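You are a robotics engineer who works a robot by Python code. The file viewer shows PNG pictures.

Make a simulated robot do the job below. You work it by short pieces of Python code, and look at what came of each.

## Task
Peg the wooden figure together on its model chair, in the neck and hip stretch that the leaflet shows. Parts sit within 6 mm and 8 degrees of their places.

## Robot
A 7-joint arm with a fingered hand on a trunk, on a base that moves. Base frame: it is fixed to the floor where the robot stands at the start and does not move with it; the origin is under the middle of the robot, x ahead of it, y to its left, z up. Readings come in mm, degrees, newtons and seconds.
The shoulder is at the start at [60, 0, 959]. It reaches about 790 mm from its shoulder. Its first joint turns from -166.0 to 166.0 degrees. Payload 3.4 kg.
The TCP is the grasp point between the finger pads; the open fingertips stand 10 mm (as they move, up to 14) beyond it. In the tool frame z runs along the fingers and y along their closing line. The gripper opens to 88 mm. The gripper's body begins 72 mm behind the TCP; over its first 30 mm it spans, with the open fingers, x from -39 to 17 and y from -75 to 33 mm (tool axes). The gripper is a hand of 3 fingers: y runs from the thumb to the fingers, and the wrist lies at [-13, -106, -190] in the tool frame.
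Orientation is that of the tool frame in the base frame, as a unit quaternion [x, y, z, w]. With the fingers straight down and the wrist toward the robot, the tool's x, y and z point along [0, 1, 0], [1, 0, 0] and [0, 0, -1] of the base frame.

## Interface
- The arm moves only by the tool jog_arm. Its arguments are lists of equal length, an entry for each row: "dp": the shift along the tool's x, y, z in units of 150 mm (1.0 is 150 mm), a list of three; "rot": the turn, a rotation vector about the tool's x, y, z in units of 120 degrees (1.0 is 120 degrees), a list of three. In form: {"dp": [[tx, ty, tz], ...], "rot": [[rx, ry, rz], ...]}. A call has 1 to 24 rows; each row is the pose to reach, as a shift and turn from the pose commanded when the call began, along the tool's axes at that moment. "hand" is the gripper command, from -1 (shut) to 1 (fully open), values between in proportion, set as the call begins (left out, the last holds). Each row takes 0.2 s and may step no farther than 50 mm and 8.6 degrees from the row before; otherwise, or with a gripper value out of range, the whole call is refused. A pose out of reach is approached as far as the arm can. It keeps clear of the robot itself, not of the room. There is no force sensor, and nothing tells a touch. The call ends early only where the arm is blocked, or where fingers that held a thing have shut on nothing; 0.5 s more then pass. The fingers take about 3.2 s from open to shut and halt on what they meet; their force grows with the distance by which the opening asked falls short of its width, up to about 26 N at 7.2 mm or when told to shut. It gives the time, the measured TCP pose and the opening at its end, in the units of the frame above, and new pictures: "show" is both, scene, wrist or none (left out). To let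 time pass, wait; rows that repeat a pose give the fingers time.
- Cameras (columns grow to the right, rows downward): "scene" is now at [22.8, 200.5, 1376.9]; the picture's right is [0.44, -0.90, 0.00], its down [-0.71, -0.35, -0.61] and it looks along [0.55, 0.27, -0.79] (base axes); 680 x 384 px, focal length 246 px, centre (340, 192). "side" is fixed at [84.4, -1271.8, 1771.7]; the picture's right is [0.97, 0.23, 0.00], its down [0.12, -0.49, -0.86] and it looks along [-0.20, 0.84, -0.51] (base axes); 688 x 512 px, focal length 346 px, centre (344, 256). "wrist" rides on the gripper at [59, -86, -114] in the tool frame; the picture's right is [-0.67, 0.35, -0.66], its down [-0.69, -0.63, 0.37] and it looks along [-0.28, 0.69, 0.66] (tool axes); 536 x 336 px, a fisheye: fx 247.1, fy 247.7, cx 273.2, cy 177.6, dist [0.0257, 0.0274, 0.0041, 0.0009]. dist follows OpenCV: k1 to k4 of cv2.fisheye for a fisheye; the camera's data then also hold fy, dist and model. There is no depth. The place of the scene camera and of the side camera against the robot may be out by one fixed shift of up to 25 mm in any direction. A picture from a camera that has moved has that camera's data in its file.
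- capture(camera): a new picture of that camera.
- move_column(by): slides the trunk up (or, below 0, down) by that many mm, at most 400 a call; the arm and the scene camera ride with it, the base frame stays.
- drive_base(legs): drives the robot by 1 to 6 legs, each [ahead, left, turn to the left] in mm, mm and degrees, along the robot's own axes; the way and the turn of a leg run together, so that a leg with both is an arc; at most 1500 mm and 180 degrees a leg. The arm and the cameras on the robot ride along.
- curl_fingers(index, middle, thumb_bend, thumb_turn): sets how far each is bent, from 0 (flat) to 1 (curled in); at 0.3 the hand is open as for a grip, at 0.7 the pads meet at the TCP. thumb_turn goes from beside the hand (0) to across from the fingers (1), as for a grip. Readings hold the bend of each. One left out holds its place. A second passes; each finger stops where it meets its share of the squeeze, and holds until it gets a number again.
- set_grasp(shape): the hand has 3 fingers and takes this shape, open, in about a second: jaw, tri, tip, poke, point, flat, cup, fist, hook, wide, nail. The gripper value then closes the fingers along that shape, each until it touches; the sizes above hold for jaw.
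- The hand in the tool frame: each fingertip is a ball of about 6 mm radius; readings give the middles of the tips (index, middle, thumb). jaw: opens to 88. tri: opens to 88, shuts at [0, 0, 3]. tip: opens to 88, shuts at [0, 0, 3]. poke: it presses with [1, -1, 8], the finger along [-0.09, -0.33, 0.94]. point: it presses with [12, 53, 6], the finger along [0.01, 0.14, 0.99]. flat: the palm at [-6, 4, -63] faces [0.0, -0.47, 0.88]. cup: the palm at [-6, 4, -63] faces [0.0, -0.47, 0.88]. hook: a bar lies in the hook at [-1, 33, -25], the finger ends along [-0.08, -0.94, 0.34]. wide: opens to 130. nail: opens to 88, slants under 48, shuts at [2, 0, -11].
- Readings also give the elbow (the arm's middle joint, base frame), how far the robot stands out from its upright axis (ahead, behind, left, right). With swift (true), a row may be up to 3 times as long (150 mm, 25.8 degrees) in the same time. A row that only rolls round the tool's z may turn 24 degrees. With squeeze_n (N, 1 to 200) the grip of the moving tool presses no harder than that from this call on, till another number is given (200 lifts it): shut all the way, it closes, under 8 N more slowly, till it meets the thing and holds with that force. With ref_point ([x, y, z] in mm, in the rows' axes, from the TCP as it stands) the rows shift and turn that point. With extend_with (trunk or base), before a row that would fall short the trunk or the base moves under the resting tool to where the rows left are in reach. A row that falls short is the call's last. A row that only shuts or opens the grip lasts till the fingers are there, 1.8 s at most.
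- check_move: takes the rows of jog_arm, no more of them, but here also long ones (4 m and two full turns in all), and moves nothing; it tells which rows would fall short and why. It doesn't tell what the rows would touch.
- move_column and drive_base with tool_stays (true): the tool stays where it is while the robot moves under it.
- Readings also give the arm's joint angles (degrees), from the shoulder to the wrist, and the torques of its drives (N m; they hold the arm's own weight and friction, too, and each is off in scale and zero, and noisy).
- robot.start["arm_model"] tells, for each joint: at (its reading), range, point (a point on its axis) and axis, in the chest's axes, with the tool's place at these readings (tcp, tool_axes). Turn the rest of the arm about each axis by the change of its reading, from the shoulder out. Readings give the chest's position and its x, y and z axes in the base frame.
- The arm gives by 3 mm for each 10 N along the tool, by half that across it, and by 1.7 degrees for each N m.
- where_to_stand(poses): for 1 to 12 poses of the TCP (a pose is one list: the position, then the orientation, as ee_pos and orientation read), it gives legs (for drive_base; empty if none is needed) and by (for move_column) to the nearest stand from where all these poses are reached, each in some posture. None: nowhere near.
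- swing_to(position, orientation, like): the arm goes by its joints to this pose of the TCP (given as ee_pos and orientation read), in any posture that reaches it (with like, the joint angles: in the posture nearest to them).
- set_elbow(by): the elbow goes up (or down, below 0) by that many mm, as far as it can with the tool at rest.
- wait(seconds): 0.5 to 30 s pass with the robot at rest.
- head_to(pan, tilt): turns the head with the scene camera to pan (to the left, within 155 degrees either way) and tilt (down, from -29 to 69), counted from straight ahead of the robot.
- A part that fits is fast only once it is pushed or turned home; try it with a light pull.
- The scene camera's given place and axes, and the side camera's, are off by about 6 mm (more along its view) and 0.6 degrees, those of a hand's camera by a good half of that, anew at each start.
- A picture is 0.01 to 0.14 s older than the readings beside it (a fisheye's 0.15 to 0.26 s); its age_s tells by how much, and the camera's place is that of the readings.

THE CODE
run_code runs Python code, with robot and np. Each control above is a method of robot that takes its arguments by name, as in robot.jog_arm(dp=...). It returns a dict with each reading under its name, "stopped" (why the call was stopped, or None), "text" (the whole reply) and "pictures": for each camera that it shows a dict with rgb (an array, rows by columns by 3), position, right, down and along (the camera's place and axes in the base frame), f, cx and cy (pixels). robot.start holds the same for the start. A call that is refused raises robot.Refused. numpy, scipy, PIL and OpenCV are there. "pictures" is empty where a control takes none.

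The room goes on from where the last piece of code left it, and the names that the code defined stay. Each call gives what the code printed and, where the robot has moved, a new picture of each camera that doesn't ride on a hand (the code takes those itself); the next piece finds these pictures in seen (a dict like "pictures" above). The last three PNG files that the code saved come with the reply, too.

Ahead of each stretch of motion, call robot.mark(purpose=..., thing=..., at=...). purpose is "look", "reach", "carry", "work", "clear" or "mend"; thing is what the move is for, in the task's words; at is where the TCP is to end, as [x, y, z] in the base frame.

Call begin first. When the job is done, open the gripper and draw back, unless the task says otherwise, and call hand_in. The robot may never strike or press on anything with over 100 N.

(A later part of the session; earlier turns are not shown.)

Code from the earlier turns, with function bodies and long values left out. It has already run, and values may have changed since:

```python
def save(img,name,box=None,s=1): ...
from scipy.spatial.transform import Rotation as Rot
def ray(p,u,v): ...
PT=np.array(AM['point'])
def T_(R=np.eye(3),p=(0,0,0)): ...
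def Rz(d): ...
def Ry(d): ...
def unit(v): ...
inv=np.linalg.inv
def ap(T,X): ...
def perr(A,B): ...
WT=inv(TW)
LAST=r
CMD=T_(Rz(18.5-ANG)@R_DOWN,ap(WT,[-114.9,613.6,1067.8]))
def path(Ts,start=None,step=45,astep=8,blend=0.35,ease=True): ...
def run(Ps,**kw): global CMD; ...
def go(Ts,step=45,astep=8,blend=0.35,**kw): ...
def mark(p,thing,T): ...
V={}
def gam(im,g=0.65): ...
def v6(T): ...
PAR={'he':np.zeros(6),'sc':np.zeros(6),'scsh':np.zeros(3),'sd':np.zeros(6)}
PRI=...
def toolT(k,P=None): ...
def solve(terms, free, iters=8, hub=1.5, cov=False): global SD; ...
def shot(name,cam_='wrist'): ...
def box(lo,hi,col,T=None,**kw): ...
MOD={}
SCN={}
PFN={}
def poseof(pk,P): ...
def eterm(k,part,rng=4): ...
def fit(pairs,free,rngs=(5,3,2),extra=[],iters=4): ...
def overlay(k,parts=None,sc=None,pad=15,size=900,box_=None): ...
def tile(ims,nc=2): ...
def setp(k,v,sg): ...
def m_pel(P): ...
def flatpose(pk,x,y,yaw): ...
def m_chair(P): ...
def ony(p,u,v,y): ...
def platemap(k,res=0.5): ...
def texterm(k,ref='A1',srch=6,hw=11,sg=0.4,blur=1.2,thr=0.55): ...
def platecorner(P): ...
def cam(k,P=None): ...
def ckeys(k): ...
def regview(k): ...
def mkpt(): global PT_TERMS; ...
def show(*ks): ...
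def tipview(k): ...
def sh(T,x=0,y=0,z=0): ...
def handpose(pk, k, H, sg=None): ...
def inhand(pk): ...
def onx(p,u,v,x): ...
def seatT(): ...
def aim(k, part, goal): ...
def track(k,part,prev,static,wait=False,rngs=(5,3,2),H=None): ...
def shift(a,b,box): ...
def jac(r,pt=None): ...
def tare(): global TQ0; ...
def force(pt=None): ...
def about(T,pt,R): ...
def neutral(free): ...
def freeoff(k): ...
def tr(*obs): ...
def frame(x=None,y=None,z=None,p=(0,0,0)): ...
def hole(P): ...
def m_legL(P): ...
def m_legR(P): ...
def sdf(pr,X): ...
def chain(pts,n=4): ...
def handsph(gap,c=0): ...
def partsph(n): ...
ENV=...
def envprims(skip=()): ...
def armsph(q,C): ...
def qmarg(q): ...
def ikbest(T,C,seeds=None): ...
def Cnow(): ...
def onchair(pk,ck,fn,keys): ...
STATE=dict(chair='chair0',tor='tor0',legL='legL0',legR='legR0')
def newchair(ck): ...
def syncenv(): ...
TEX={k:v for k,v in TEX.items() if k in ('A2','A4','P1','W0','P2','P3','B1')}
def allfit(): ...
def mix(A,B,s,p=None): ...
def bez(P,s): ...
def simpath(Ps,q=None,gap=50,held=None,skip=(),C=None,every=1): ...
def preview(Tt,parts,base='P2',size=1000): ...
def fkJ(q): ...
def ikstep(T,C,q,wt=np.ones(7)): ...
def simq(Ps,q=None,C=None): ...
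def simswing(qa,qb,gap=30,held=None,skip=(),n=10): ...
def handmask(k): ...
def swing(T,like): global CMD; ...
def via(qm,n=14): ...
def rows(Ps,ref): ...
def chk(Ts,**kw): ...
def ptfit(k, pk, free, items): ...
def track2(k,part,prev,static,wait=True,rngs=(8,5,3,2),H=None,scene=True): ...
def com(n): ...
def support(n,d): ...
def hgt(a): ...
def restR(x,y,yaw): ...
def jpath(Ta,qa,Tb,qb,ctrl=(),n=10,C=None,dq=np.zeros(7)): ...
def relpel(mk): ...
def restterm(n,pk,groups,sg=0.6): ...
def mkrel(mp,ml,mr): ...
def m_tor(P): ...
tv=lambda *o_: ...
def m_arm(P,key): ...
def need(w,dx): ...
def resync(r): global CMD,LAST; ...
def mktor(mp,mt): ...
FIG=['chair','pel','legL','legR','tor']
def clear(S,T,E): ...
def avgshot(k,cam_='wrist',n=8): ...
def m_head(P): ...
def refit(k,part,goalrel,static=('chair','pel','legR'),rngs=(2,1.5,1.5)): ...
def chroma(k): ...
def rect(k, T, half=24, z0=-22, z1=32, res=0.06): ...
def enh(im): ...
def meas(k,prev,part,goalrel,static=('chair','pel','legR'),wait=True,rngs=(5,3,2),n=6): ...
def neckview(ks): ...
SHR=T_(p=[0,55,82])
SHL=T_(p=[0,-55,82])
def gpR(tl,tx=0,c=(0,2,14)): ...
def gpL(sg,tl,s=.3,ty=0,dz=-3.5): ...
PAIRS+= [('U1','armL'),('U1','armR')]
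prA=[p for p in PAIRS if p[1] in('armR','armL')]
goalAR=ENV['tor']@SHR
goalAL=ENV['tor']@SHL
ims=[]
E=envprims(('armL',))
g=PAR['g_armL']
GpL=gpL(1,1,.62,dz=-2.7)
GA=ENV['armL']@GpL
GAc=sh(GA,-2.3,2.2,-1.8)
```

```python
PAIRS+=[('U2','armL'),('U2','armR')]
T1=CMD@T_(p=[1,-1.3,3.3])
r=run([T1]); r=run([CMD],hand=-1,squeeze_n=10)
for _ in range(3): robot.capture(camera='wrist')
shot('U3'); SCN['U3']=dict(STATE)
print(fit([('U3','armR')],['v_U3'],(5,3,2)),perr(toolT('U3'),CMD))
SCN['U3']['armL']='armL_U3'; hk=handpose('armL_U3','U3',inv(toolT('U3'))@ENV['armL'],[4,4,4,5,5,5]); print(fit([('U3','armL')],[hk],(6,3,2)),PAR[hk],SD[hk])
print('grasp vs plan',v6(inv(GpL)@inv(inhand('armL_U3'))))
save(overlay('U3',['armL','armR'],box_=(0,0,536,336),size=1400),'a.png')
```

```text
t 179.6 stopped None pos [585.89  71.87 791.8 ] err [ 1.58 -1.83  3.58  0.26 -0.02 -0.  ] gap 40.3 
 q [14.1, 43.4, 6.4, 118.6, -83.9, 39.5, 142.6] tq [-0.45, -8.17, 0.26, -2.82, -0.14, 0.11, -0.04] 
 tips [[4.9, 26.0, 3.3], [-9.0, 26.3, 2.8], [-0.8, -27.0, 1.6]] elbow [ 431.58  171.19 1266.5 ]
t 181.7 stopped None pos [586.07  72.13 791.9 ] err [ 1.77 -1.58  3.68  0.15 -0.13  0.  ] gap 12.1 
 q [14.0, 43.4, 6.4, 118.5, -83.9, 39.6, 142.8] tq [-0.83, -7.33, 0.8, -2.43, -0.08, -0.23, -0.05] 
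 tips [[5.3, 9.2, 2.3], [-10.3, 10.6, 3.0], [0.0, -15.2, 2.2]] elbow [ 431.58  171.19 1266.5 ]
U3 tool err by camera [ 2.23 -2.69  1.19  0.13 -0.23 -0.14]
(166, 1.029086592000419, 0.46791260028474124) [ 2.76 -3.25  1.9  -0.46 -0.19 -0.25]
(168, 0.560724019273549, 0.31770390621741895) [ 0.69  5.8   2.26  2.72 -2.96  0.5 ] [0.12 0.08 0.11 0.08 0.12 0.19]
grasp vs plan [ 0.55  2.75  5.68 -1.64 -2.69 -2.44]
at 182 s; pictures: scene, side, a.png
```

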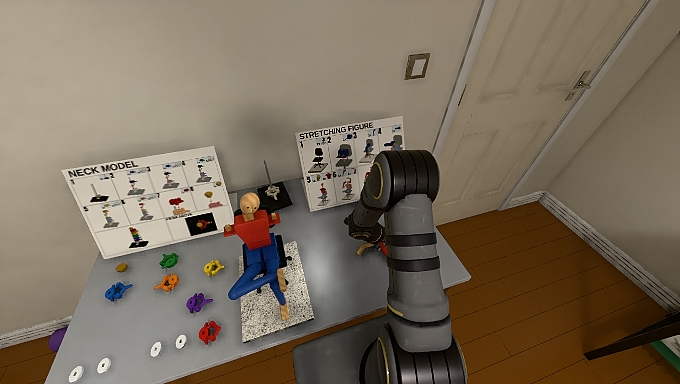

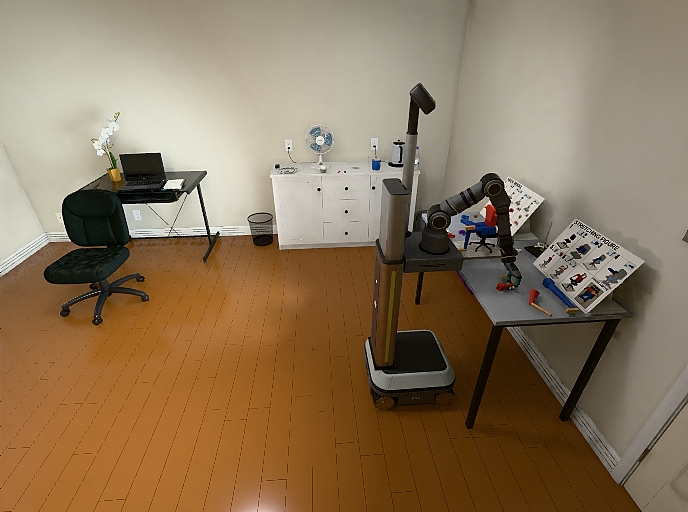

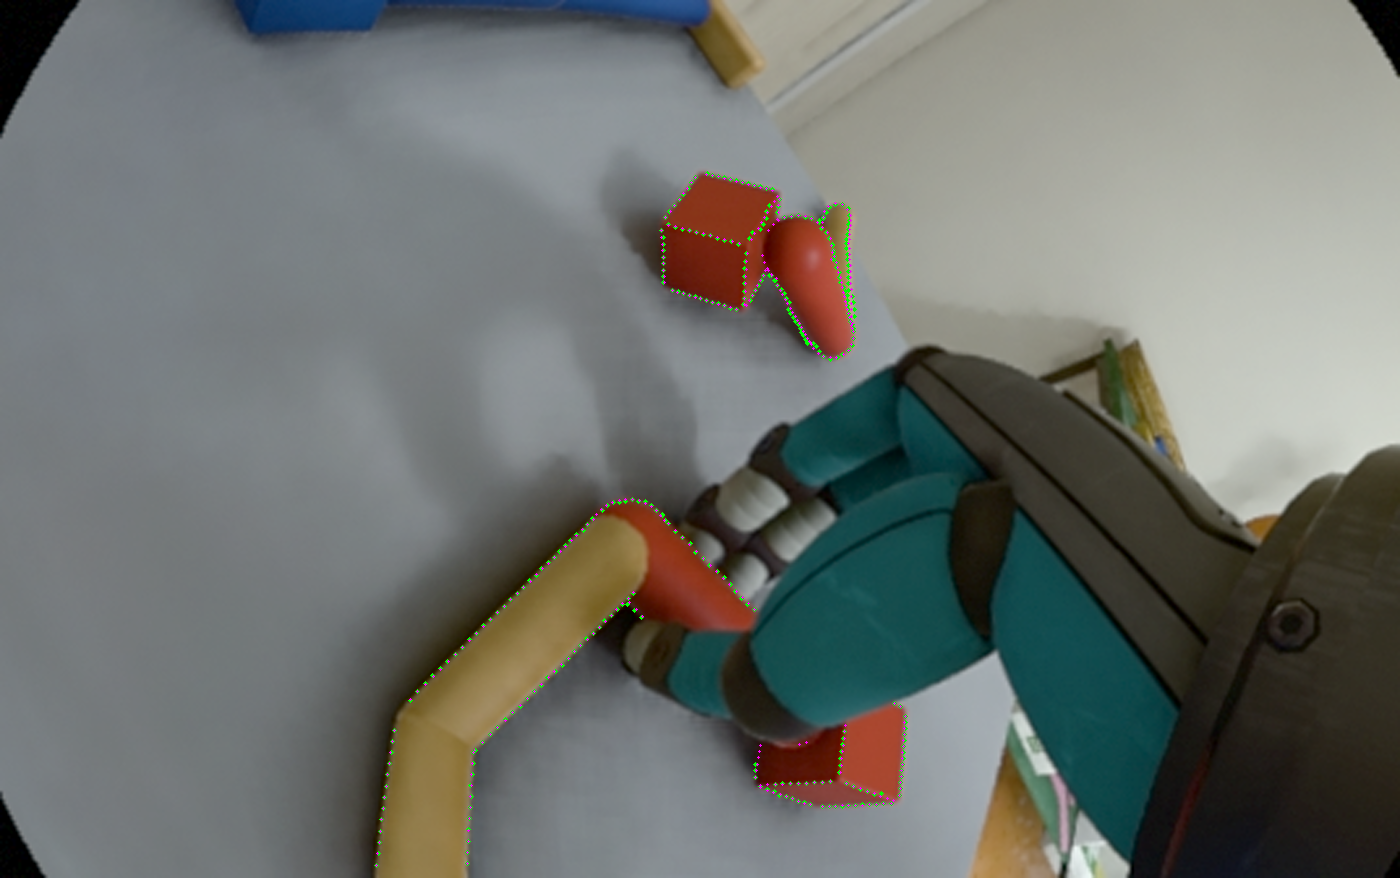

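```python
H=inhand('armL_U3'); PUT=goalAL@inv(H)
mark('carry','left arm',PUT)
r=go([sh(CMD,0,0,50)],step=25)
for _ in range(4): robot.capture(camera='wrist')
shot('U4'); avgshot('U4',n=4); SCN['U4']=dict(STATE); SCN['U4']['armL']='armL_U4'
hk=handpose('armL_U4','U4',H,[4,4,4,5,5,5]); print(fit([('U4','armL')],[hk],(6,3,2)),PAR[hk],SD[hk])
print(fit([('U4','armR')],['v_U4'],(5,3,2)),perr(toolT('U4'),CMD))
H=inhand('armL_U4'); print('grasp vs plan',v6(inv(GpL)@inv(H)))
save(overlay('U4',['armL','armR'],box_=(0,0,536,336),size=1400),'a.png')
PUT=goalAL@inv(H); b2=sh(PUT,0,-4,32)
WB=jpath(CMD,LAST['joint angles'],b2,[-16,21,40,127,-96,93,-113],[[600,90,1000],[600,250,1170]])
Pb=path(WB,astep=8.4); print(len(Pb)); simpath(Pb,gap=16,held=('armL',H),skip=('armL',),every=2); chk(WB)
```

```text
t 182.9 stopped None pos [586.26  72.38 839.7 ] err [ 1.95 -1.32  1.48  0.26 -0.14 -0.  ] gap 11.4 
 q [15.8, 33.4, 8.6, 122.3, -76.0, 41.1, 133.2] tq [-0.14, -7.99, 0.28, -3.57, -0.21, 0.23, -0.05] 
 tips [[6.5, 9.5, 3.6], [-10.3, 10.6, 3.0], [0.0, -15.2, 2.2]] elbow [ 403.19  172.38 1300.2 ]
U4 tool err by camera [ 0.77 -1.02  0.77  0.28 -0.04 -0.02]
U4 noise 1.08 1.83
(164, 0.7050448174234358, 0.4868562070963161) [ 2.71 -1.64 -1.14 -0.88 -1.26 -0.62] [0.13 0.08 0.12 0.08 0.12 0.19]
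(157, 0.6469049948758292, 0.4015154680351922) [ 1.   -1.83 -0.75  0.16  0.04  0.02]
grasp vs plan [ 1.24  1.93  4.7  -1.36 -4.05 -1.55]
35
0 [585.  75. 846.] [ 15.  32.   9. 123. -76.  42. 129.] 0.0 hand (55.3, 'room') arm (103.7, 'tor') ('part', (56.6, 'room'))
2 [587.  80. 873.] [ 16.  28.  12. 123. -74.  45. 110.] 0.0 hand (81.5, 'room') arm (116.1, 'tor') ('part', (81.2, 'room'))
4 [590.  87. 900.] [ 15.  25.  14. 123. -73.  48.  92.] 0.0 hand (74.3, 'tor') arm (124.1, 'plat') ('part', (105.0, 'room'))
6 [592.  97. 927.] [ 15.  21.  17. 123. -72.  51.  75.] 0.0 hand (66.2, 'tor') arm (124.1, 'plat') ('part', (128.9, 'room'))
8 [593. 108. 953.] [ 13.  19.  20. 123. -71.  54.  59.] 0.0 hand (65.4, 'tor') arm (124.1, 'plat') ('part', (124.8, 'tor'))
10 [595. 122. 978.] [ 12.  16.  22. 123. -71.  57.  43.] 0.0 hand (78.6, 'tor') arm (112.2, 'head') ('part', (125.5, 'tor'))
12 [ 597.  137. 1003.] [ 10.  14.  25. 123. -71.  60.  28.] 0.0 hand (84.1, 'head') arm (94.0, 'head') ('part', (126.1, 'tor'))
14 [ 598.  154. 1026.] [  8.  12.  28. 124. -70.  63.  13.] 0.0 hand (72.0, 'head') arm (82.0, 'head') ('part', (128.2, 'tor'))
16 [ 600.  172. 1048.] [  6.  10.  30. 124. -71.  66.  -1.] 0.0 hand (64.3, 'head') arm (74.4, 'head') ('part', (134.7, 'tor'))
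18 [ 601.  192. 1068.] [  4.   9.  33. 125. -72.  68. -16.] 0.0 hand (64.1, 'head') arm (74.1, 'head') ('part', (143.8, 'tor'))
20 [ 603.  213. 1086.] [  2.   8.  35. 125. -72.  71. -30.] 0.0 hand (67.8, 'head') arm (80.0, 'head') ('part', (147.8, 'tor'))
22 [ 604.  235. 1101.] [ -0.   7.  37. 126. -74.  74. -44.] 0.0 hand (65.9, 'head') arm (88.5, 'head') ('part', (120.5, 'tor'))
24 [ 606.  257. 1114.] [ -2.   6.  39. 127. -75.  76. -58.] 0.0 hand (66.9, 'head') arm (100.3, 'head') ('part', (94.6, 'tor'))
26 [ 608.  280. 1123.] [ -4.   7.  41. 127. -78.  78. -72.] 0.0 hand (68.8, 'head') arm (110.3, 'head') ('part', (65.8, 'head'))
28 [ 611.  303. 1129.] [ -6.   7.  42. 128. -80.  81. -86.] 0.0 hand (69.0, 'head') arm (119.0, 'head') ('part', (42.9, 'head'))
30 [ 613.  326. 1131.] [  -7.    9.   43.  128.  -84.   83. -100.] 0.0 hand (58.8, 'head') arm (124.1, 'plat') ('part', (29.7, 'head'))
32 [ 616.  349. 1129.] [  -9.   12.   43.  127.  -88.   86. -113.] 0.0 hand (38.2, 'head') arm (124.1, 'plat') ('part', (22.9, 'head'))
34 [ 619.  366. 1125.] [ -11.   14.   44.  127.  -91.   88. -124.] 0.0 hand (21.6, 'head') arm (124.1, 'plat') ('part', (15.8, 'tor'))
37 rows: every row is in reach
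at 183 s; pictures: scene, side, a.png
```

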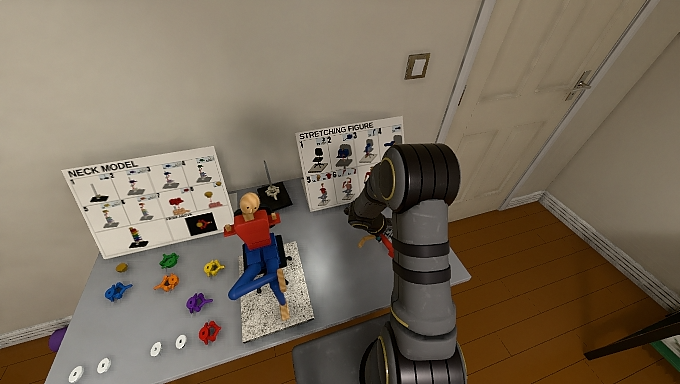

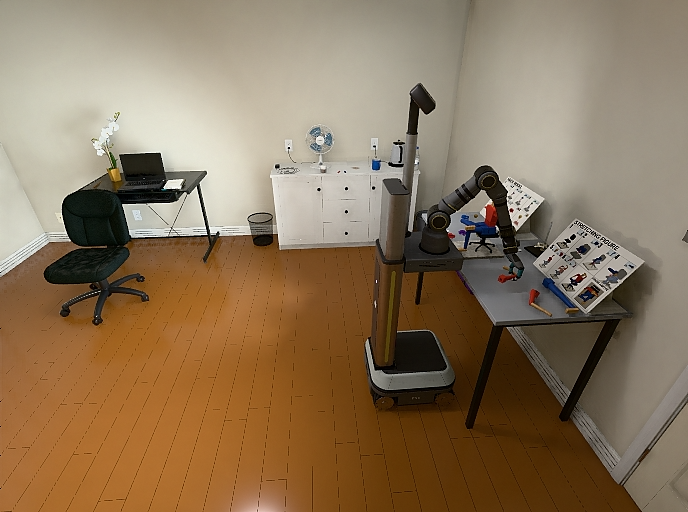

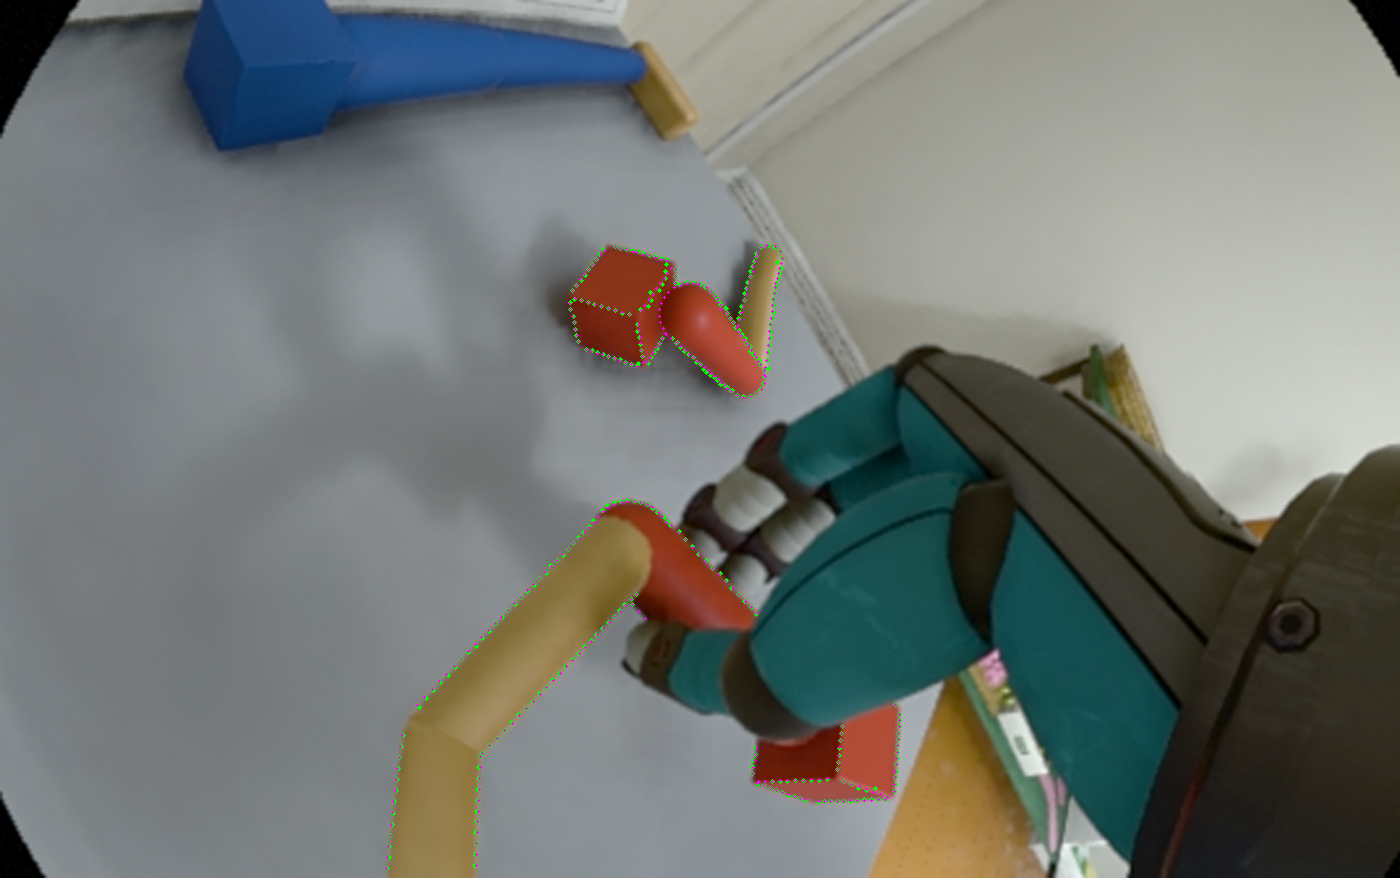

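```python
r=run(Pb[:24])
def settle(n=4):
    for _ in range(n): robot.capture(camera='wrist')
settle(); shot('U5'); avgshot('U5',n=3); SCN['U5']=dict(STATE); SCN['U5']['armL']='armL_U5'; shot('SU5','scene'); SCN['SU5']=dict(SCN['U5'])
hk=handpose('armL_U5','U5',H,[4,4,4,5,5,5]); res=fit([('U5','armL')],[hk],(8,5,3,2)); print(res,PAR[hk],SD[hk])
save(overlay('U5',None,box_=(0,0,536,336),size=1200),'a.png')
if r['stopped'] is None and res[0]>110 and res[1]<1.2 and np.abs(PAR[hk]).max()<6:
    r=run(Pb[24:])
    Tp=track2('U6','armL','U5',['tor','head','pel','legL','legR','chair'])
    print('offset',v6(inv(goalAL)@Tp))
    save(overlay('U6',None,box_=(0,0,536,336),size=1400),'b.png')
    save(overlay('SU6',['armL','tor','head']),'c.png')
```

```text
t 188.4 stopped stopped in row 24: the held thing left the tool; the commanded pose is now the measured one pos [ 607.54  245.3  1108.6 ] err [ 2.3  -0.49  0.86  0.03 -0.27  0.23] gap 0.0 
 q [-3.7, 6.4, 34.7, 126.2, -74.8, 73.6, -51.2] tq [-0.24, -4.3, 0.04, -5.41, -0.73, 0.25, -0.03] 
 tips [[4.4, 3.4, 4.0], [-8.9, 3.6, 2.9], [0.2, -5.7, 2.2]] elbow [ 286.75  241.34 1355.6 ]
t: 188.4
ee_pos: [504.2, 418.4, 1108.6]
orientation: [0.312, -0.551, 0.671, -0.385]
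finger_gap: 0.0
shape: jaw
bend: [0.69, 0.71, 0.7, 1.0]
fingertips: [[4.4, 3.4, 4.0], [-8.9, 3.6, 2.9], [0.2, -5.7, 2.2]]
joint angles: [-3.7, 6.4, 34.7, 126.2, -74.8, 73.6, -51.2]
joint torques: [-0.24, -4.3, 0.04, -5.41, -0.73, 0.25, -0.03]
elbow: [199.8, 317.1, 1355.6]
joints allow a turn about the tool's z of: [50.0, -150.0]
trunk travel left (down, up): [-572.0, 18.0]
robot x, y, heading: [100.6, 253.7, 18.4]
stands out: [454.0, 261.0, 269.0, 266.0]
chest position: [99.4, 255.8, 1098.8]
chest axes: [[0.9485, 0.3168, 0.0005], [-0.3168, 0.9485, -0.0008], [-0.0007, 0.0006, 1.0]]
head pan, tilt: [-17.9, 46.0]
stopped in row 24: the held thing left the tool; the commanded pose is now the measured one
U5 tool err by camera [-0.84 -0.4  -1.46  0.02 -0.01 -0.  ]
U5 noise 2.38 1.35
Traceback (most recent call last):
  File "code123", line 6, in <module>
    hk=handpose('armL_U5','U5',H,[4,4,4,5,5,5]); res=fit([('U5','armL')],[hk],(8,5,3,2)); print(res,PAR[hk],SD[hk])
                                                     ~~~^^^^^^^^^^^^^^^^^^^^^^^^^^^^^^^^
  File "code15", line 160, in fit
    for rg in rngs: res=solve([eterm(k,n,rg) for k,n in pairs]+extra,free,iters,hub=max(1.5,rg*.8))
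                        ~~~~~^^^^^^^^^^^^^^^^^^^^^^^^^^^^^^^^^^^^^^^^^^^^^^^^^^^^^^^^^^^^^^^^^^^^^^
  File "code13", line 50, in solve
    r=np.concatenate(rs); Cv=inv(H); sd=np.sqrt(np.diag(Cv))
ValueError: need at least one array to concatenate
at 189 s; pictures: scene, side
```

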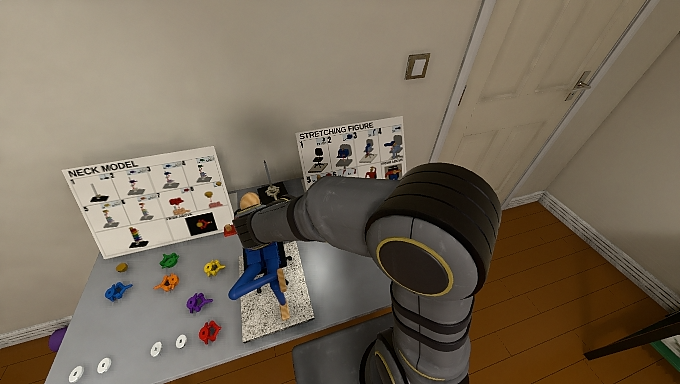

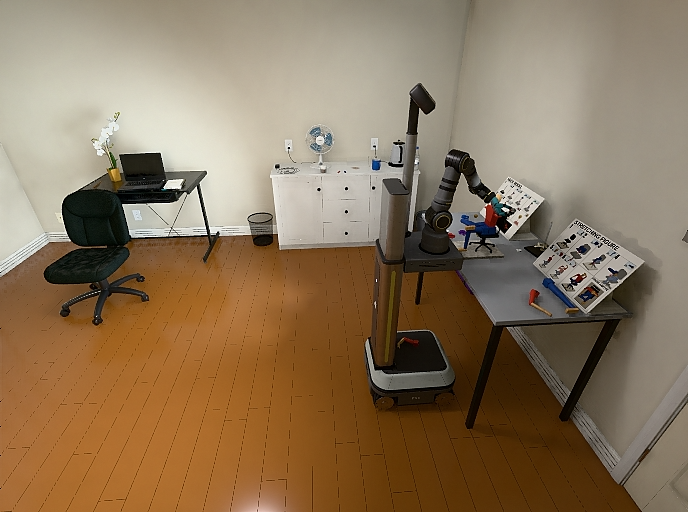

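```python
shot('DU5','side'); avgshot('DU5','side',n=8)
save(gam(V['DU5']['rgb']),'a.png',(350,230,500,420),7)
save(gam(V['U5']['rgb']),'b.png',None,2.5)
save(gam(V['DU5']['rgb']),'c.png',(430,170,640,340),6)
```

```text
DU5 noise 1.08 0.92
at 189 s; pictures: a.png, b.png, c.png
```

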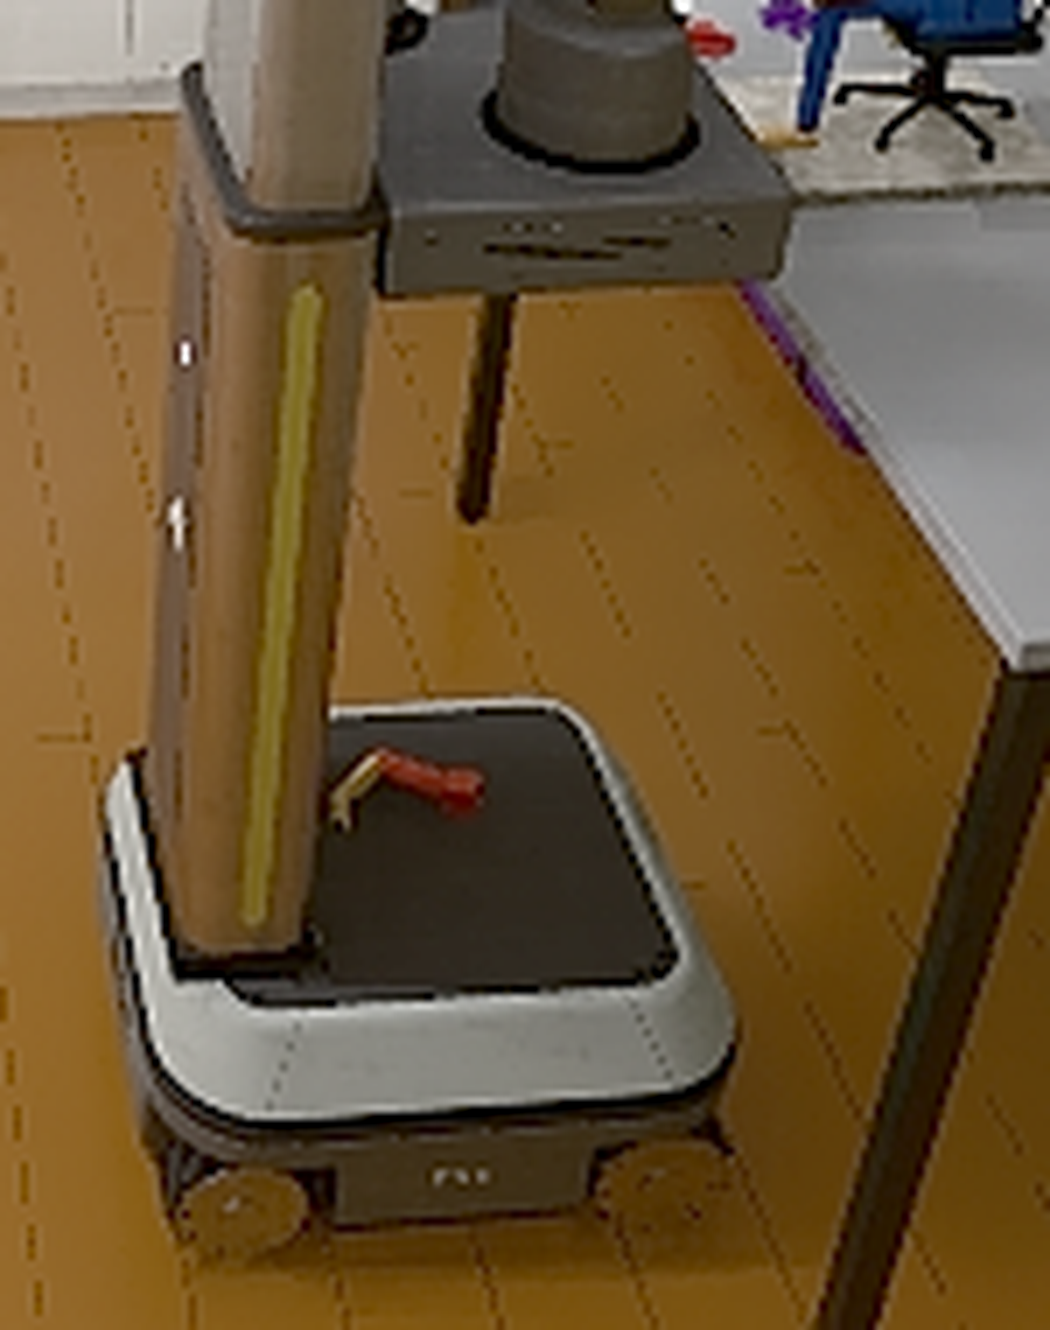

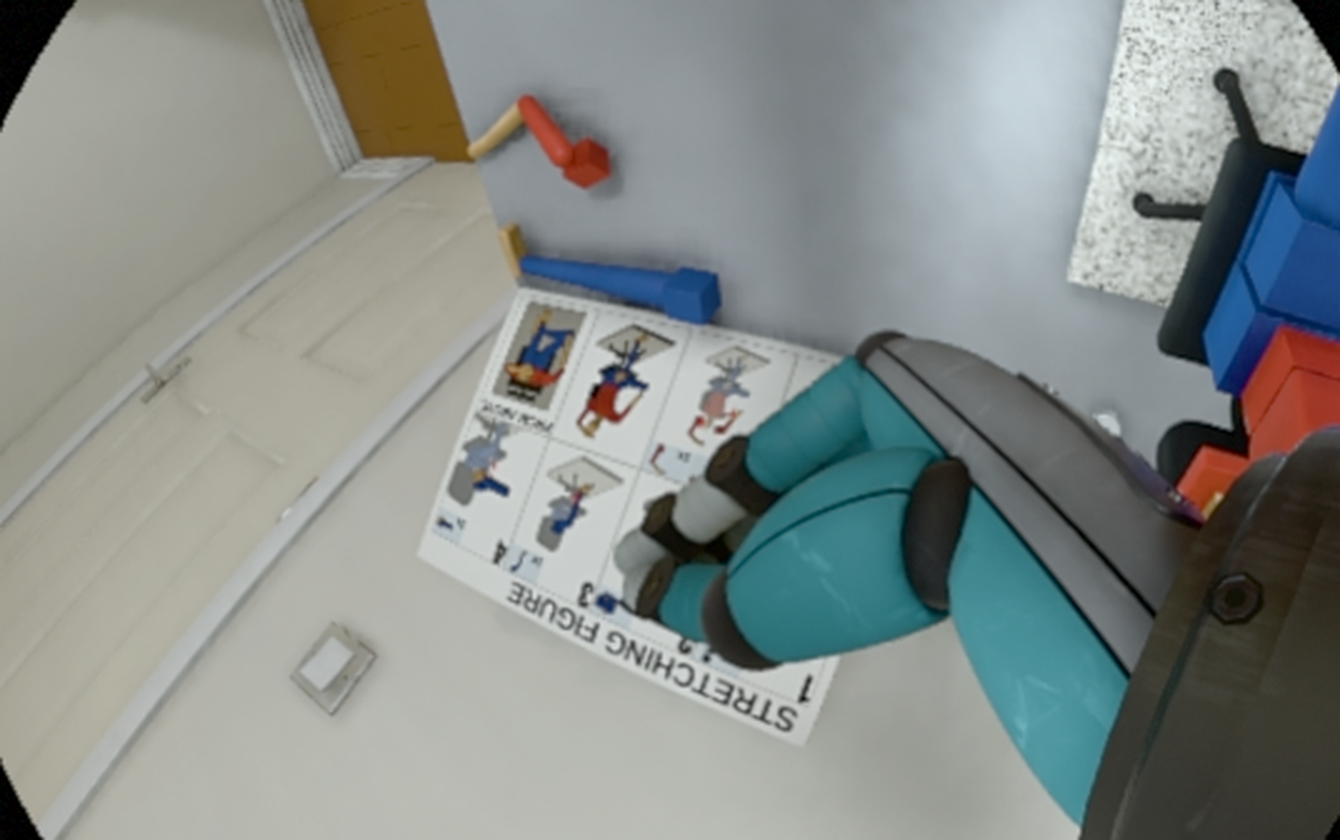

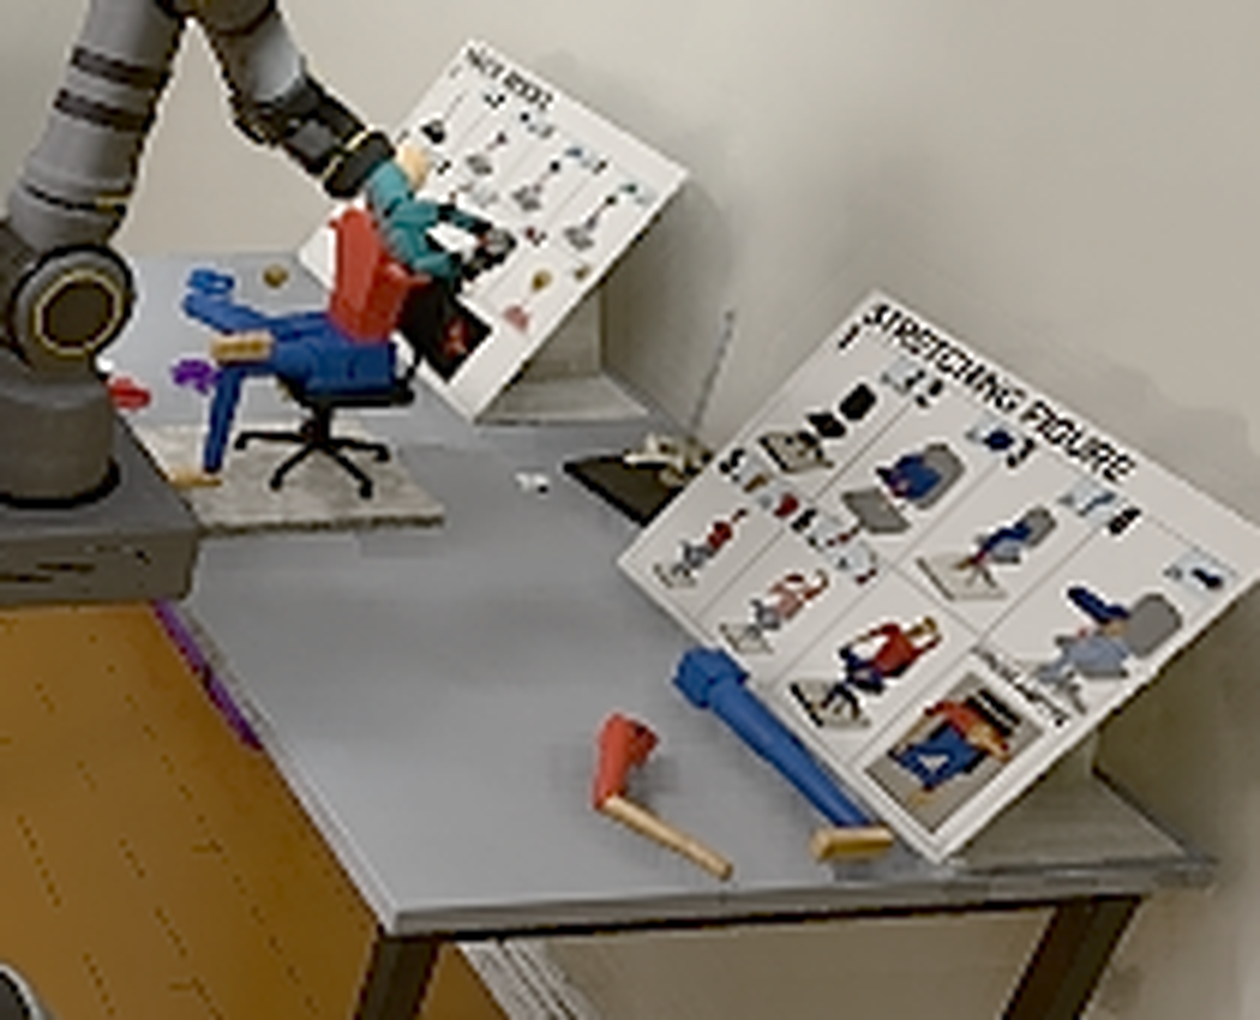

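```python
def RBnow():
    x,y,h=LAST['robot x, y, heading']; return WT@T_(Rz(h),[x,y,0])
RB=RBnow(); print(RB.round(2)); print((inv(RB)@Cnow()).round(2),PAR['sd'],PT)
p=cam('DU5')
def bp(u,v,z=None,y=None):
    d=inv(RB)[:3,:3]@ray(p,350+u/7,230+v/7); o=ap(inv(RB),p['position'])
    t=(z-o[2])/d[2] if z is not None else (y-o[1])/d[1]
    return (o+t*d).round()
for z in (240,260,280,300,320):
    print(z,'near',bp(480,998,z),'far',bp(450,712,z),'front',bp(675,940,z),bp(575,730,z),'block',bp(461,790,z+14),'elbow',bp(383,758,z+9),'hand',bp(342,822,z+7),'col',bp(175,975,z),bp(315,970,z))
for z in (880,900,920): print(z,'plat top',bp(390,210,z),bp(790,195,z))
print('plat side',[bp(*u,y=-170) for u in [(390,210),(790,195),(385,293),(778,277)]])
```

```text
[[  1.    -0.01   0.   172.97]
 [  0.01   1.     0.   211.1 ]
 [  0.     0.     1.     0.  ]
 [  0.     0.     0.     1.  ]]
[[   1.     -0.     -0.     -0.48]
 [   0.      1.      0.      2.37]
 [   0.     -0.      1.   1098.8 ]
 [   0.      0.      0.      1.  ]] [-10.17   3.99   3.37   0.03  -0.11   0.09] [[  60.9   -1.  -153.2]
 [  61.1   -1.2    0.3]
 [  57.8   23.    74.5]
 [  35.5  108.5  237.5]
 [  -1.1  197.1  280.8]
 [ -88.2  388.5  300.5]
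 [ -46.2  388.6  244.5]]
240 near [  13. -157.  240.] far [ 74. 164. 240.] front [ 187. -113.  240.] [180. 132. 240.] block [ 53.  54. 254.] elbow [ -3. 103. 249.] hand [-56.  33. 247.] col [-223. -113.  240.] [-111. -118.  240.]
260 near [   6. -173.  260.] far [ 66. 143. 260.] front [ 178. -130.  260.] [171. 111. 260.] block [ 46.  34. 274.] elbow [-10.  83. 269.] hand [-62.  13. 267.] col [-227. -130.  260.] [-116. -135.  260.]
280 near [  -0. -190.  280.] far [ 59. 122. 280.] front [ 169. -147.  280.] [162.  91. 280.] block [ 38.  14. 294.] elbow [-17.  62. 289.] hand [-67.  -6. 287.] col [-231. -148.  280.] [-121. -152.  280.]
300 near [  -7. -207.  300.] far [ 51. 101. 300.] front [ 159. -165.  300.] [153.  70. 300.] block [ 31.  -5. 314.] elbow [-23.  42. 309.] hand [-73. -26. 307.] col [-234. -165.  300.] [-126. -170.  300.]
320 near [ -14. -224.  320.] far [ 44.  80. 320.] front [ 150. -182.  320.] [144.  49. 320.] block [ 23. -25. 334.] elbow [-30.  22. 329.] hand [-79. -45. 327.] col [-238. -182.  320.] [-131. -187.  320.]
880 plat top [-79.  -3. 880.] [211.  -8. 880.]
900 plat top [-89. -35. 900.] [194. -40. 900.]
920 plat top [-98. -68. 920.] [178. -72. 920.]
plat side [array([-129., -170.,  983.]), array([ 129., -170.,  980.]), array([-127., -170.,  921.]), array([ 132., -170.,  918.])]
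at 189 s; pictures: none, as the robot has not moved
```

```python
def tri_(obs):
    A=np.zeros((3,3)); b=np.zeros(3); L=[]
    for k,u,v in obs:
        p=cam(k); d=unit(ray(p,u,v)); M=np.eye(3)-np.outer(d,d); A+=M; b+=M@p['position']; L.append((M,p['position']))
    X=np.linalg.solve(A,b); return X,[round(float(np.linalg.norm(M@(X-o))),1) for M,o in L]
a,b=536/1200,536/1300
for nm,obs in dict(top=[('H11',880*a,180*a),('H4',1003*b,135*b),('DU5',350+790/7,230+195/7)],bot=[('H11',818*a,160*a),('H4',938*b,108*b),('DU5',350+778/7,230+277/7)]).items():
    X,e=tri_(obs); print(nm,ap(inv(RB),X).round(),e)
ps=cam('SU1'); 
for z in (945,):
    for u in [(293,348),(298,383),(400,313)]:
        d=ray(ps,*u); X=ps['position']+d*(z-ps['position'][2])/d[2]; print(ap(inv(RB),X).round())
# part pose on the deck
zd=245
T0=ENV['armL'].copy(); yaw0=np.degrees(np.arctan2(*(ap(T0,PAR['g_armL'][4:7])-ap(T0,[0,0,12.7]))[[1,0]]))
flat0=T_(Rz(-yaw0))@T_(p=-np.r_[ap(T0,[0,0,12.7])[:2],781])@T0
PAR['armLd']=np.array([51,49,139,245.]); PRI['armLd']=(PAR['armLd'].copy(),np.array([50,50,50,3.]))
PFN['armLd']=(lambda P:RB@T_(Rz(P['armLd'][2]),P['armLd'][[0,1,3]])@flat0,['armLd'])
SCN['DU5']={'armL':'armLd'}; print(fit([('DU5','armL')],['armLd'],(2,1.5)),PAR['armLd'])
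save(overlay('DU5',['armL'],pad=6),'a.png')
def cm(T):
    dT=inv(CMD)@T; r=robot.check_move(dp=[(dT[:3,3]/150).tolist()],rot=[(np.degrees(Rot.from_matrix(dT[:3,:3]).as_rotvec())/120).tolist()]); return r['text'].split('\n')[0]
for z in (400,330,290,270,258):
    T=RB@frame(y=[0,-1,0],z=[0,-.3,-1],p=[51,49,z]); print(z,cm(T))
```

```text
top [165. -99. 936.] [3.9, 3.9, 0.1]
bot [169. -94. 869.] [2.4, 2.2, 1.9]
[167. 185. 945.]
[108. 186. 945.]
[162. -52. 945.]
(28, 0.5550085783113466, 0.2882365479682999) [ 49.9   44.4  138.41 244.87]
400 would fall short: row 1 (row 1: joint 4 at its end (1 is at the shoulder); short by 583.0 mm and 115.0 degrees; the last pose is in reach with the trunk moved by -150.0 mm; with extend_with the robot looks for a place from which the rows are in reach)
330 would fall short: row 1 (row 1: the arm would meet the robot's body; short by 598.0 mm and 110.0 degrees; the last pose is in reach with the trunk moved by -200.0 mm; with extend_with the robot looks for a place from which the rows are in reach)
290 would fall short: row 1 (row 1: the arm would meet the robot's body; short by 634.0 mm and 112.0 degrees; the last pose is in reach with the trunk moved by -250.0 mm; with extend_with the robot looks for a place from which the rows are in reach)
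270 would fall short: row 1 (row 1: the arm would meet the robot's body; short by 652.0 mm and 113.0 degrees; the last pose is in reach with the trunk moved by -300.0 mm; with extend_with the robot looks for a place from which the rows are in reach)
258 would fall short: row 1 (row 1: the arm would meet the robot's body; short by 663.0 mm and 113.0 degrees; no clear posture reaches the last pose from here; it does with the base -212.0 mm ahead and 212.0 to the left and the trunk moved by -300.0; with extend_with the robot looks for a place from which the rows are in reach)
at 189 s; pictures: scene, side, a.png
```

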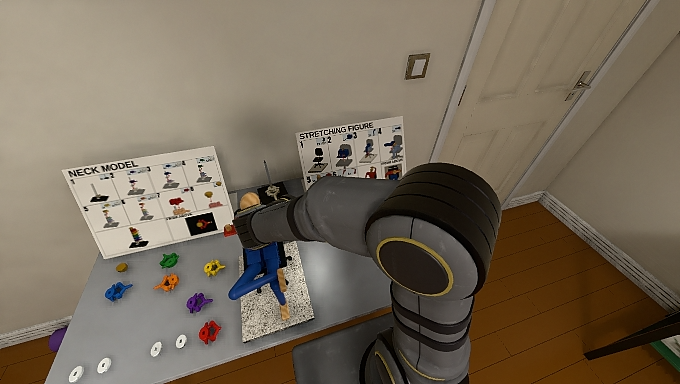

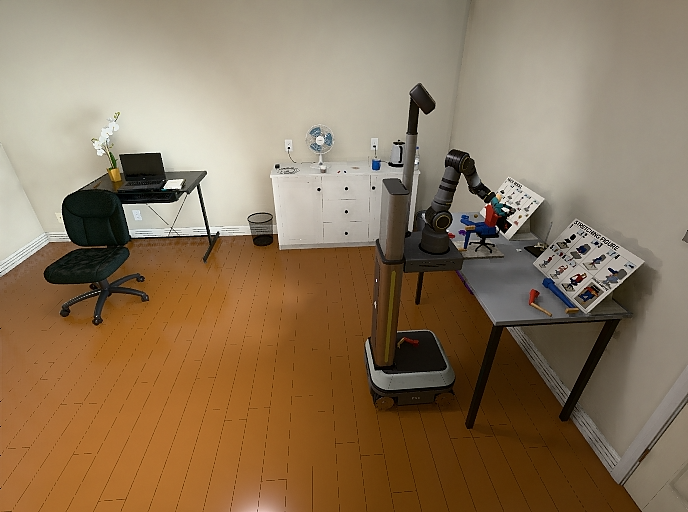

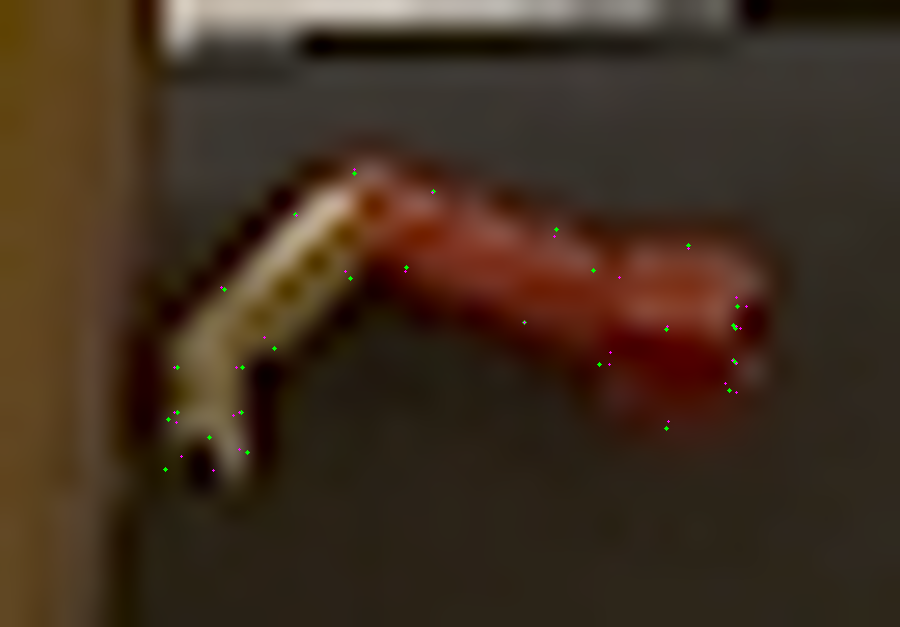

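```python
TD=poseof('armLd',PAR)
def gpD(pitch,sg=-1,c=(0,0,12.7),dz=-3):
    R=Ry(pitch)@frame(y=[0,-sg,0],z=[1,0,0])[:3,:3]; return T_(R,c)@T_(p=[1.5,1,dz])
import re
def okz(T):
    t=cm(T); m=re.search(r'in reach with the trunk moved by (-?[\d.]+)',t); return float(m.group(1)) if m else None
for pitch in (-6,10,25,40):
    T=TD@gpD(pitch); Tr=inv(RB)@T
    print(pitch,Tr[:3,3].round(),'z',Tr[:3,2].round(2),'y',Tr[:3,1].round(2),'wrist',ap(Tr,[-13,-106,-190]).round(),[(round(Tr[2,3]+d),okz(sh(T,0,0,d))) for d in (-2,0,2,4,6,8,12)])
```

```text
-6 [ 51.  43. 263.] z [-0.   -0.02 -1.  ] y [-0.43 -0.9   0.01] wrist [ 85. 147. 451.] [(261, -250.0), (263, -250.0), (265, -250.0), (267, -250.0), (269, -250.0), (271, -250.0), (275, None)]
10 [ 50.  43. 263.] z [ 0.25 -0.13 -0.96] y [-0.43 -0.9   0.01] wrist [ 37. 170. 440.] [(261, None), (263, None), (265, None), (267, None), (269, None), (271, None), (275, None)]
25 [ 49.  44. 263.] z [ 0.46 -0.23 -0.85] y [-0.43 -0.9   0.01] wrist [ -4. 189. 417.] [(261, None), (263, -300.0), (265, -300.0), (267, -300.0), (269, -300.0), (271, -300.0), (275, -300.0)]
40 [ 48.  44. 263.] z [ 0.65 -0.32 -0.69] y [-0.43 -0.9   0.01] wrist [-38. 204. 383.] [(261, None), (263, None), (265, -350.0), (267, -350.0), (269, -350.0), (271, -350.0), (275, -300.0)]
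at 189 s; pictures: scene, side
```

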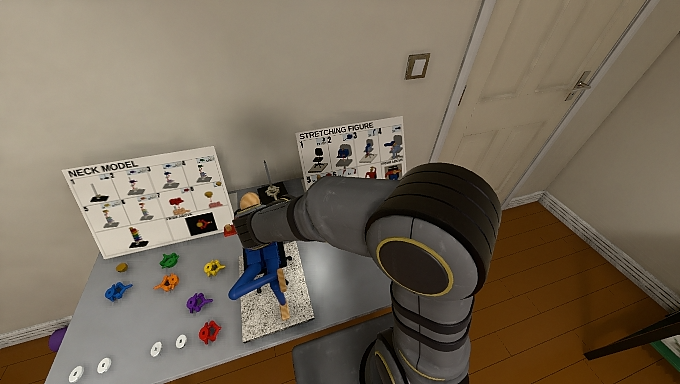

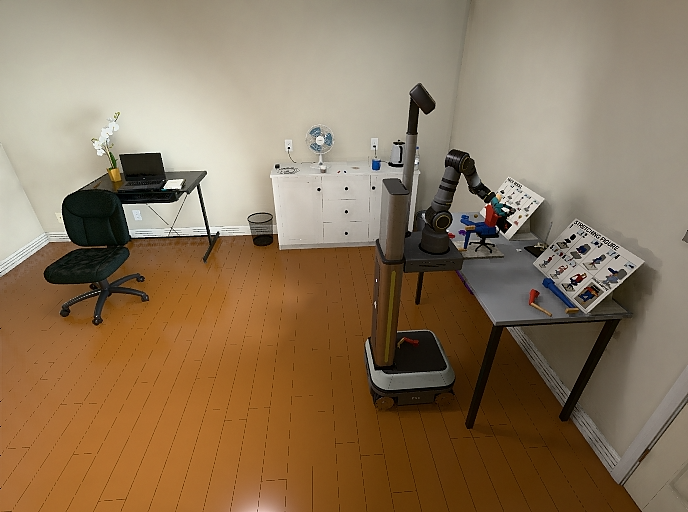

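```python
MOD['plat']=lambda P:[box([-115,-110,865],[172,192,940],'any')]; ENV['plat']=RB.copy()
STATE['armL']='armLd'; SCN['U5']=dict(STATE); SCN['U5'].pop('armL'); SCN['SU5']=dict(SCN['U5'])
PAIRS+=[('U3','armR'),('U4','armR'),('U5','armR'),('U3','armL'),('U4','armL')]
TEX['U5']=texterm('U5'); print(fit([('U5',n) for n in FIG+['armR']],['v_U5'],(4,3,2),[TEX['U5']]),PAR['v_U5'])
prA=[p for p in PAIRS if p[1] in('armR','armL')]
print(fit(prA,['v_U1','v_U2','v_U3','v_U4','h_armL_U3','h_armL_U4','armL0','armR0','g_armL','g_armR','g_sh'],(2,2)))
for n in ['g_sh','g_armL','g_armR','armR0']: print(n,PAR[n],'\n   sd',SD[n])
syncenv()
GpR=gpR(44,c=(0,1.5,13.5)); GA=ENV['armR']@GpR; PRE=GA@T_(p=[0,0,-50])
WA=jpath(CMD,LAST['joint angles'],PRE,[45,62,30,66,-16,74,-138],[[620,120,1050],[645,10,950]])
Ps=path(WA); print(len(Ps))
q=simpath(Ps,gap=46,every=2)
qg=simpath(path([GA],start=PRE,step=20),q,gap=46,every=1)
chk(WA+[GA])
LIFT=sh(GA,0,0,50); PUT=goalAR@GpR; b2=sh(PUT,0,6,35)
ql=simq(path([LIFT],start=GA),qg)[0]
WB=jpath(LIFT,ql,b2,[-70,35,-25,76,-40,71,50],[[600,60,1150],[540,420,1350],[600,560,1250]],n=14)
Pb=path(WB,start=LIFT); print(len(Pb)); simpath(Pb,ql,gap=27,held=('armR',inv(GpR)),skip=('armR',),every=2)
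save(overlay('U5',None,box_=(0,0,536,336),size=1200),'a.png')
```

```text
(370, 0.6992189925820391, 0.41159242810936536) [-0.81  2.3  -0.54  0.23  0.14 -0.2 ]
(3303, 0.6998326269804294, 0.36243446150337744)
g_sh [13.69 12.75 25.4 ] 
   sd [0.04 0.03 0.08]
g_armL [  0.45  -6.38  30.7   10.48  -1.65 -21.87  87.77   8.83   8.55  -1.44  30.14 111.6    6.53  -1.66  58.02 104.62   7.21] 
   sd [0.14 0.15 0.4  0.05 0.28 0.25 0.1  0.04 0.04 0.38 0.32 0.11 0.03 0.38 0.3  0.19 0.04]
g_armR [  -4.43   22.28   12.91   10.45  -30.4    34.71  -45.71    8.66    8.61  -96.9    18.6   -52.97    6.43 -119.01   14.78  -57.02    6.56] 
   sd [0.21 0.12 0.25 0.05 0.31 0.31 0.27 0.07 0.14 1.92 0.67 0.5  0.11 0.45 0.61 0.49 0.12]
armR0 [-0.07 -0.12 -0.42 -3.36 -1.12  1.02] 
   sd [0.08 0.1  0.09 0.23 0.22 0.21]
15
0 [ 609.  231. 1101.] [ -2.   7.  34. 125. -72.  73. -55.] 0.0 hand (66.6, 'head') arm (85.9, 'head') 
2 [ 615.  184. 1075.] [  4.  10.  30. 120. -62.  71. -69.] 0.0 hand (62.0, 'head') arm (72.2, 'head') 
4 [ 621.  139. 1045.] [ 11.  16.  26. 112. -52.  70. -83.] 0.0 hand (84.1, 'head') arm (94.4, 'head') 
6 [ 628.   97. 1011.] [ 18.  24.  24. 102. -42.  71. -98.] 0.0 hand (127.6, 'tor') arm (99.1, 'plat') 
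8 [636.  60. 973.] [  26.   34.   24.   90.  -33.   74. -111.] 0.0 hand (142.2, 'armR') arm (99.1, 'plat') 
10 [642.  30. 931.] [  34.   46.   25.   78.  -24.   77. -123.] 0.0 hand (98.7, 'armR') arm (99.1, 'plat') 
12 [647.  11. 888.] [  42.   56.   27.   68.  -17.   79. -132.] 0.0 hand (58.5, 'armR') arm (99.1, 'plat') 
14 [650.   5. 855.] [  48.   63.   30.   64.  -11.   77. -138.] 0.0 hand (27.8, 'armR') arm (99.1, 'plat') 
0 [651.   3. 845.] [  47.   64.   30.   63.  -11.   76. -138.] 0.0 hand (20.5, 'armR') arm (99.1, 'plat') 
1 [652.  -0. 830.] [  47.   67.   29.   61.  -12.   76. -139.] 0.0 hand (9.4, 'armR') arm (99.1, 'plat') 
2 [654.  -3. 814.] [  46.   70.   29.   58.  -12.   75. -139.] 0.0 hand (7.3, 'armR') arm (99.1, 'plat') 
3 [655.  -5. 806.] [  46.   72.   28.   56.  -13.   75. -140.] 0.0 hand (7.3, 'armR') arm (99.1, 'plat') 
16 rows: every row is in reach
24
0 [650.   3. 881.] [  46.   60.   29.   63.  -12.   80. -134.] 0.0 hand (85.6, 'room') arm (99.1, 'plat') ('part', (74.5, 'room'))
2 [634.  35. 960.] [  42.   46.   29.   71.  -12.   85. -121.] 0.0 hand (162.6, 'room') arm (99.1, 'plat') ('part', (153.9, 'room'))
4 [ 619.   81. 1034.] [  35.   35.   29.   76.  -12.   91. -106.] 0.0 hand (232.8, 'room') arm (99.1, 'plat') ('part', (226.9, 'room'))
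6 [ 606.  138. 1099.] [ 27.  27.  30.  76. -14.  98. -90.] 0.0 hand (184.8, 'tor') arm (99.1, 'plat') ('part', (200.0, 'tor'))
8 [ 594.  204. 1155.] [ 15.  24.  31.  71. -18. 107. -72.] 0.0 hand (148.3, 'head') arm (99.1, 'plat') ('part', (195.7, 'head'))
10 [ 586.  278. 1200.] [-16.  25.   7.  60. -17. 115. -59.] 0.0 hand (108.6, 'head') arm (99.1, 'plat') ('part', (145.6, 'head'))
12 [ 582.  356. 1229.] [-65.  36. -62.  49.   6. 115. -59.] 19.3 hand (86.3, 'head') arm (99.1, 'plat') ('part', (115.2, 'head'))
14 [ 583.  422. 1234.] [-69.  44. -67.  37.   8. 115. -45.] 24.9 hand (89.3, 'head') arm (99.1, 'plat') ('part', (98.7, 'head'))
16 [ 588.  472. 1220.] [-66.  52. -64.  28.   7. 115. -29.] 16.6 hand (84.7, 'head') arm (99.1, 'plat') ('part', (85.3, 'head'))
18 [ 596.  504. 1188.] [-66.  65. -94.  22.  35. 115. -19.] 14.2 hand (77.6, 'head') arm (99.1, 'plat') ('part', (69.5, 'head'))
20 [ 604.  517. 1143.] [ -73.   75. -111.   33.   47.  106.   -9.] 0.0 hand (63.3, 'head') arm (99.1, 'plat') ('part', (51.2, 'head'))
22 [ 611.  513. 1089.] [ -89.   87. -114.   64.   49.   88.   -3.] 0.0 hand (40.3, 'tor') arm (99.1, 'plat') ('part', (23.0, 'tor'))
23 [ 612.  510. 1074.] [ -92.   90. -114.   69.   51.   84.   -0.] 0.0 hand (28.7, 'tor') arm (99.1, 'plat') ('part', (17.7, 'tor'))
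at 189 s; pictures: scene, side, a.png
```

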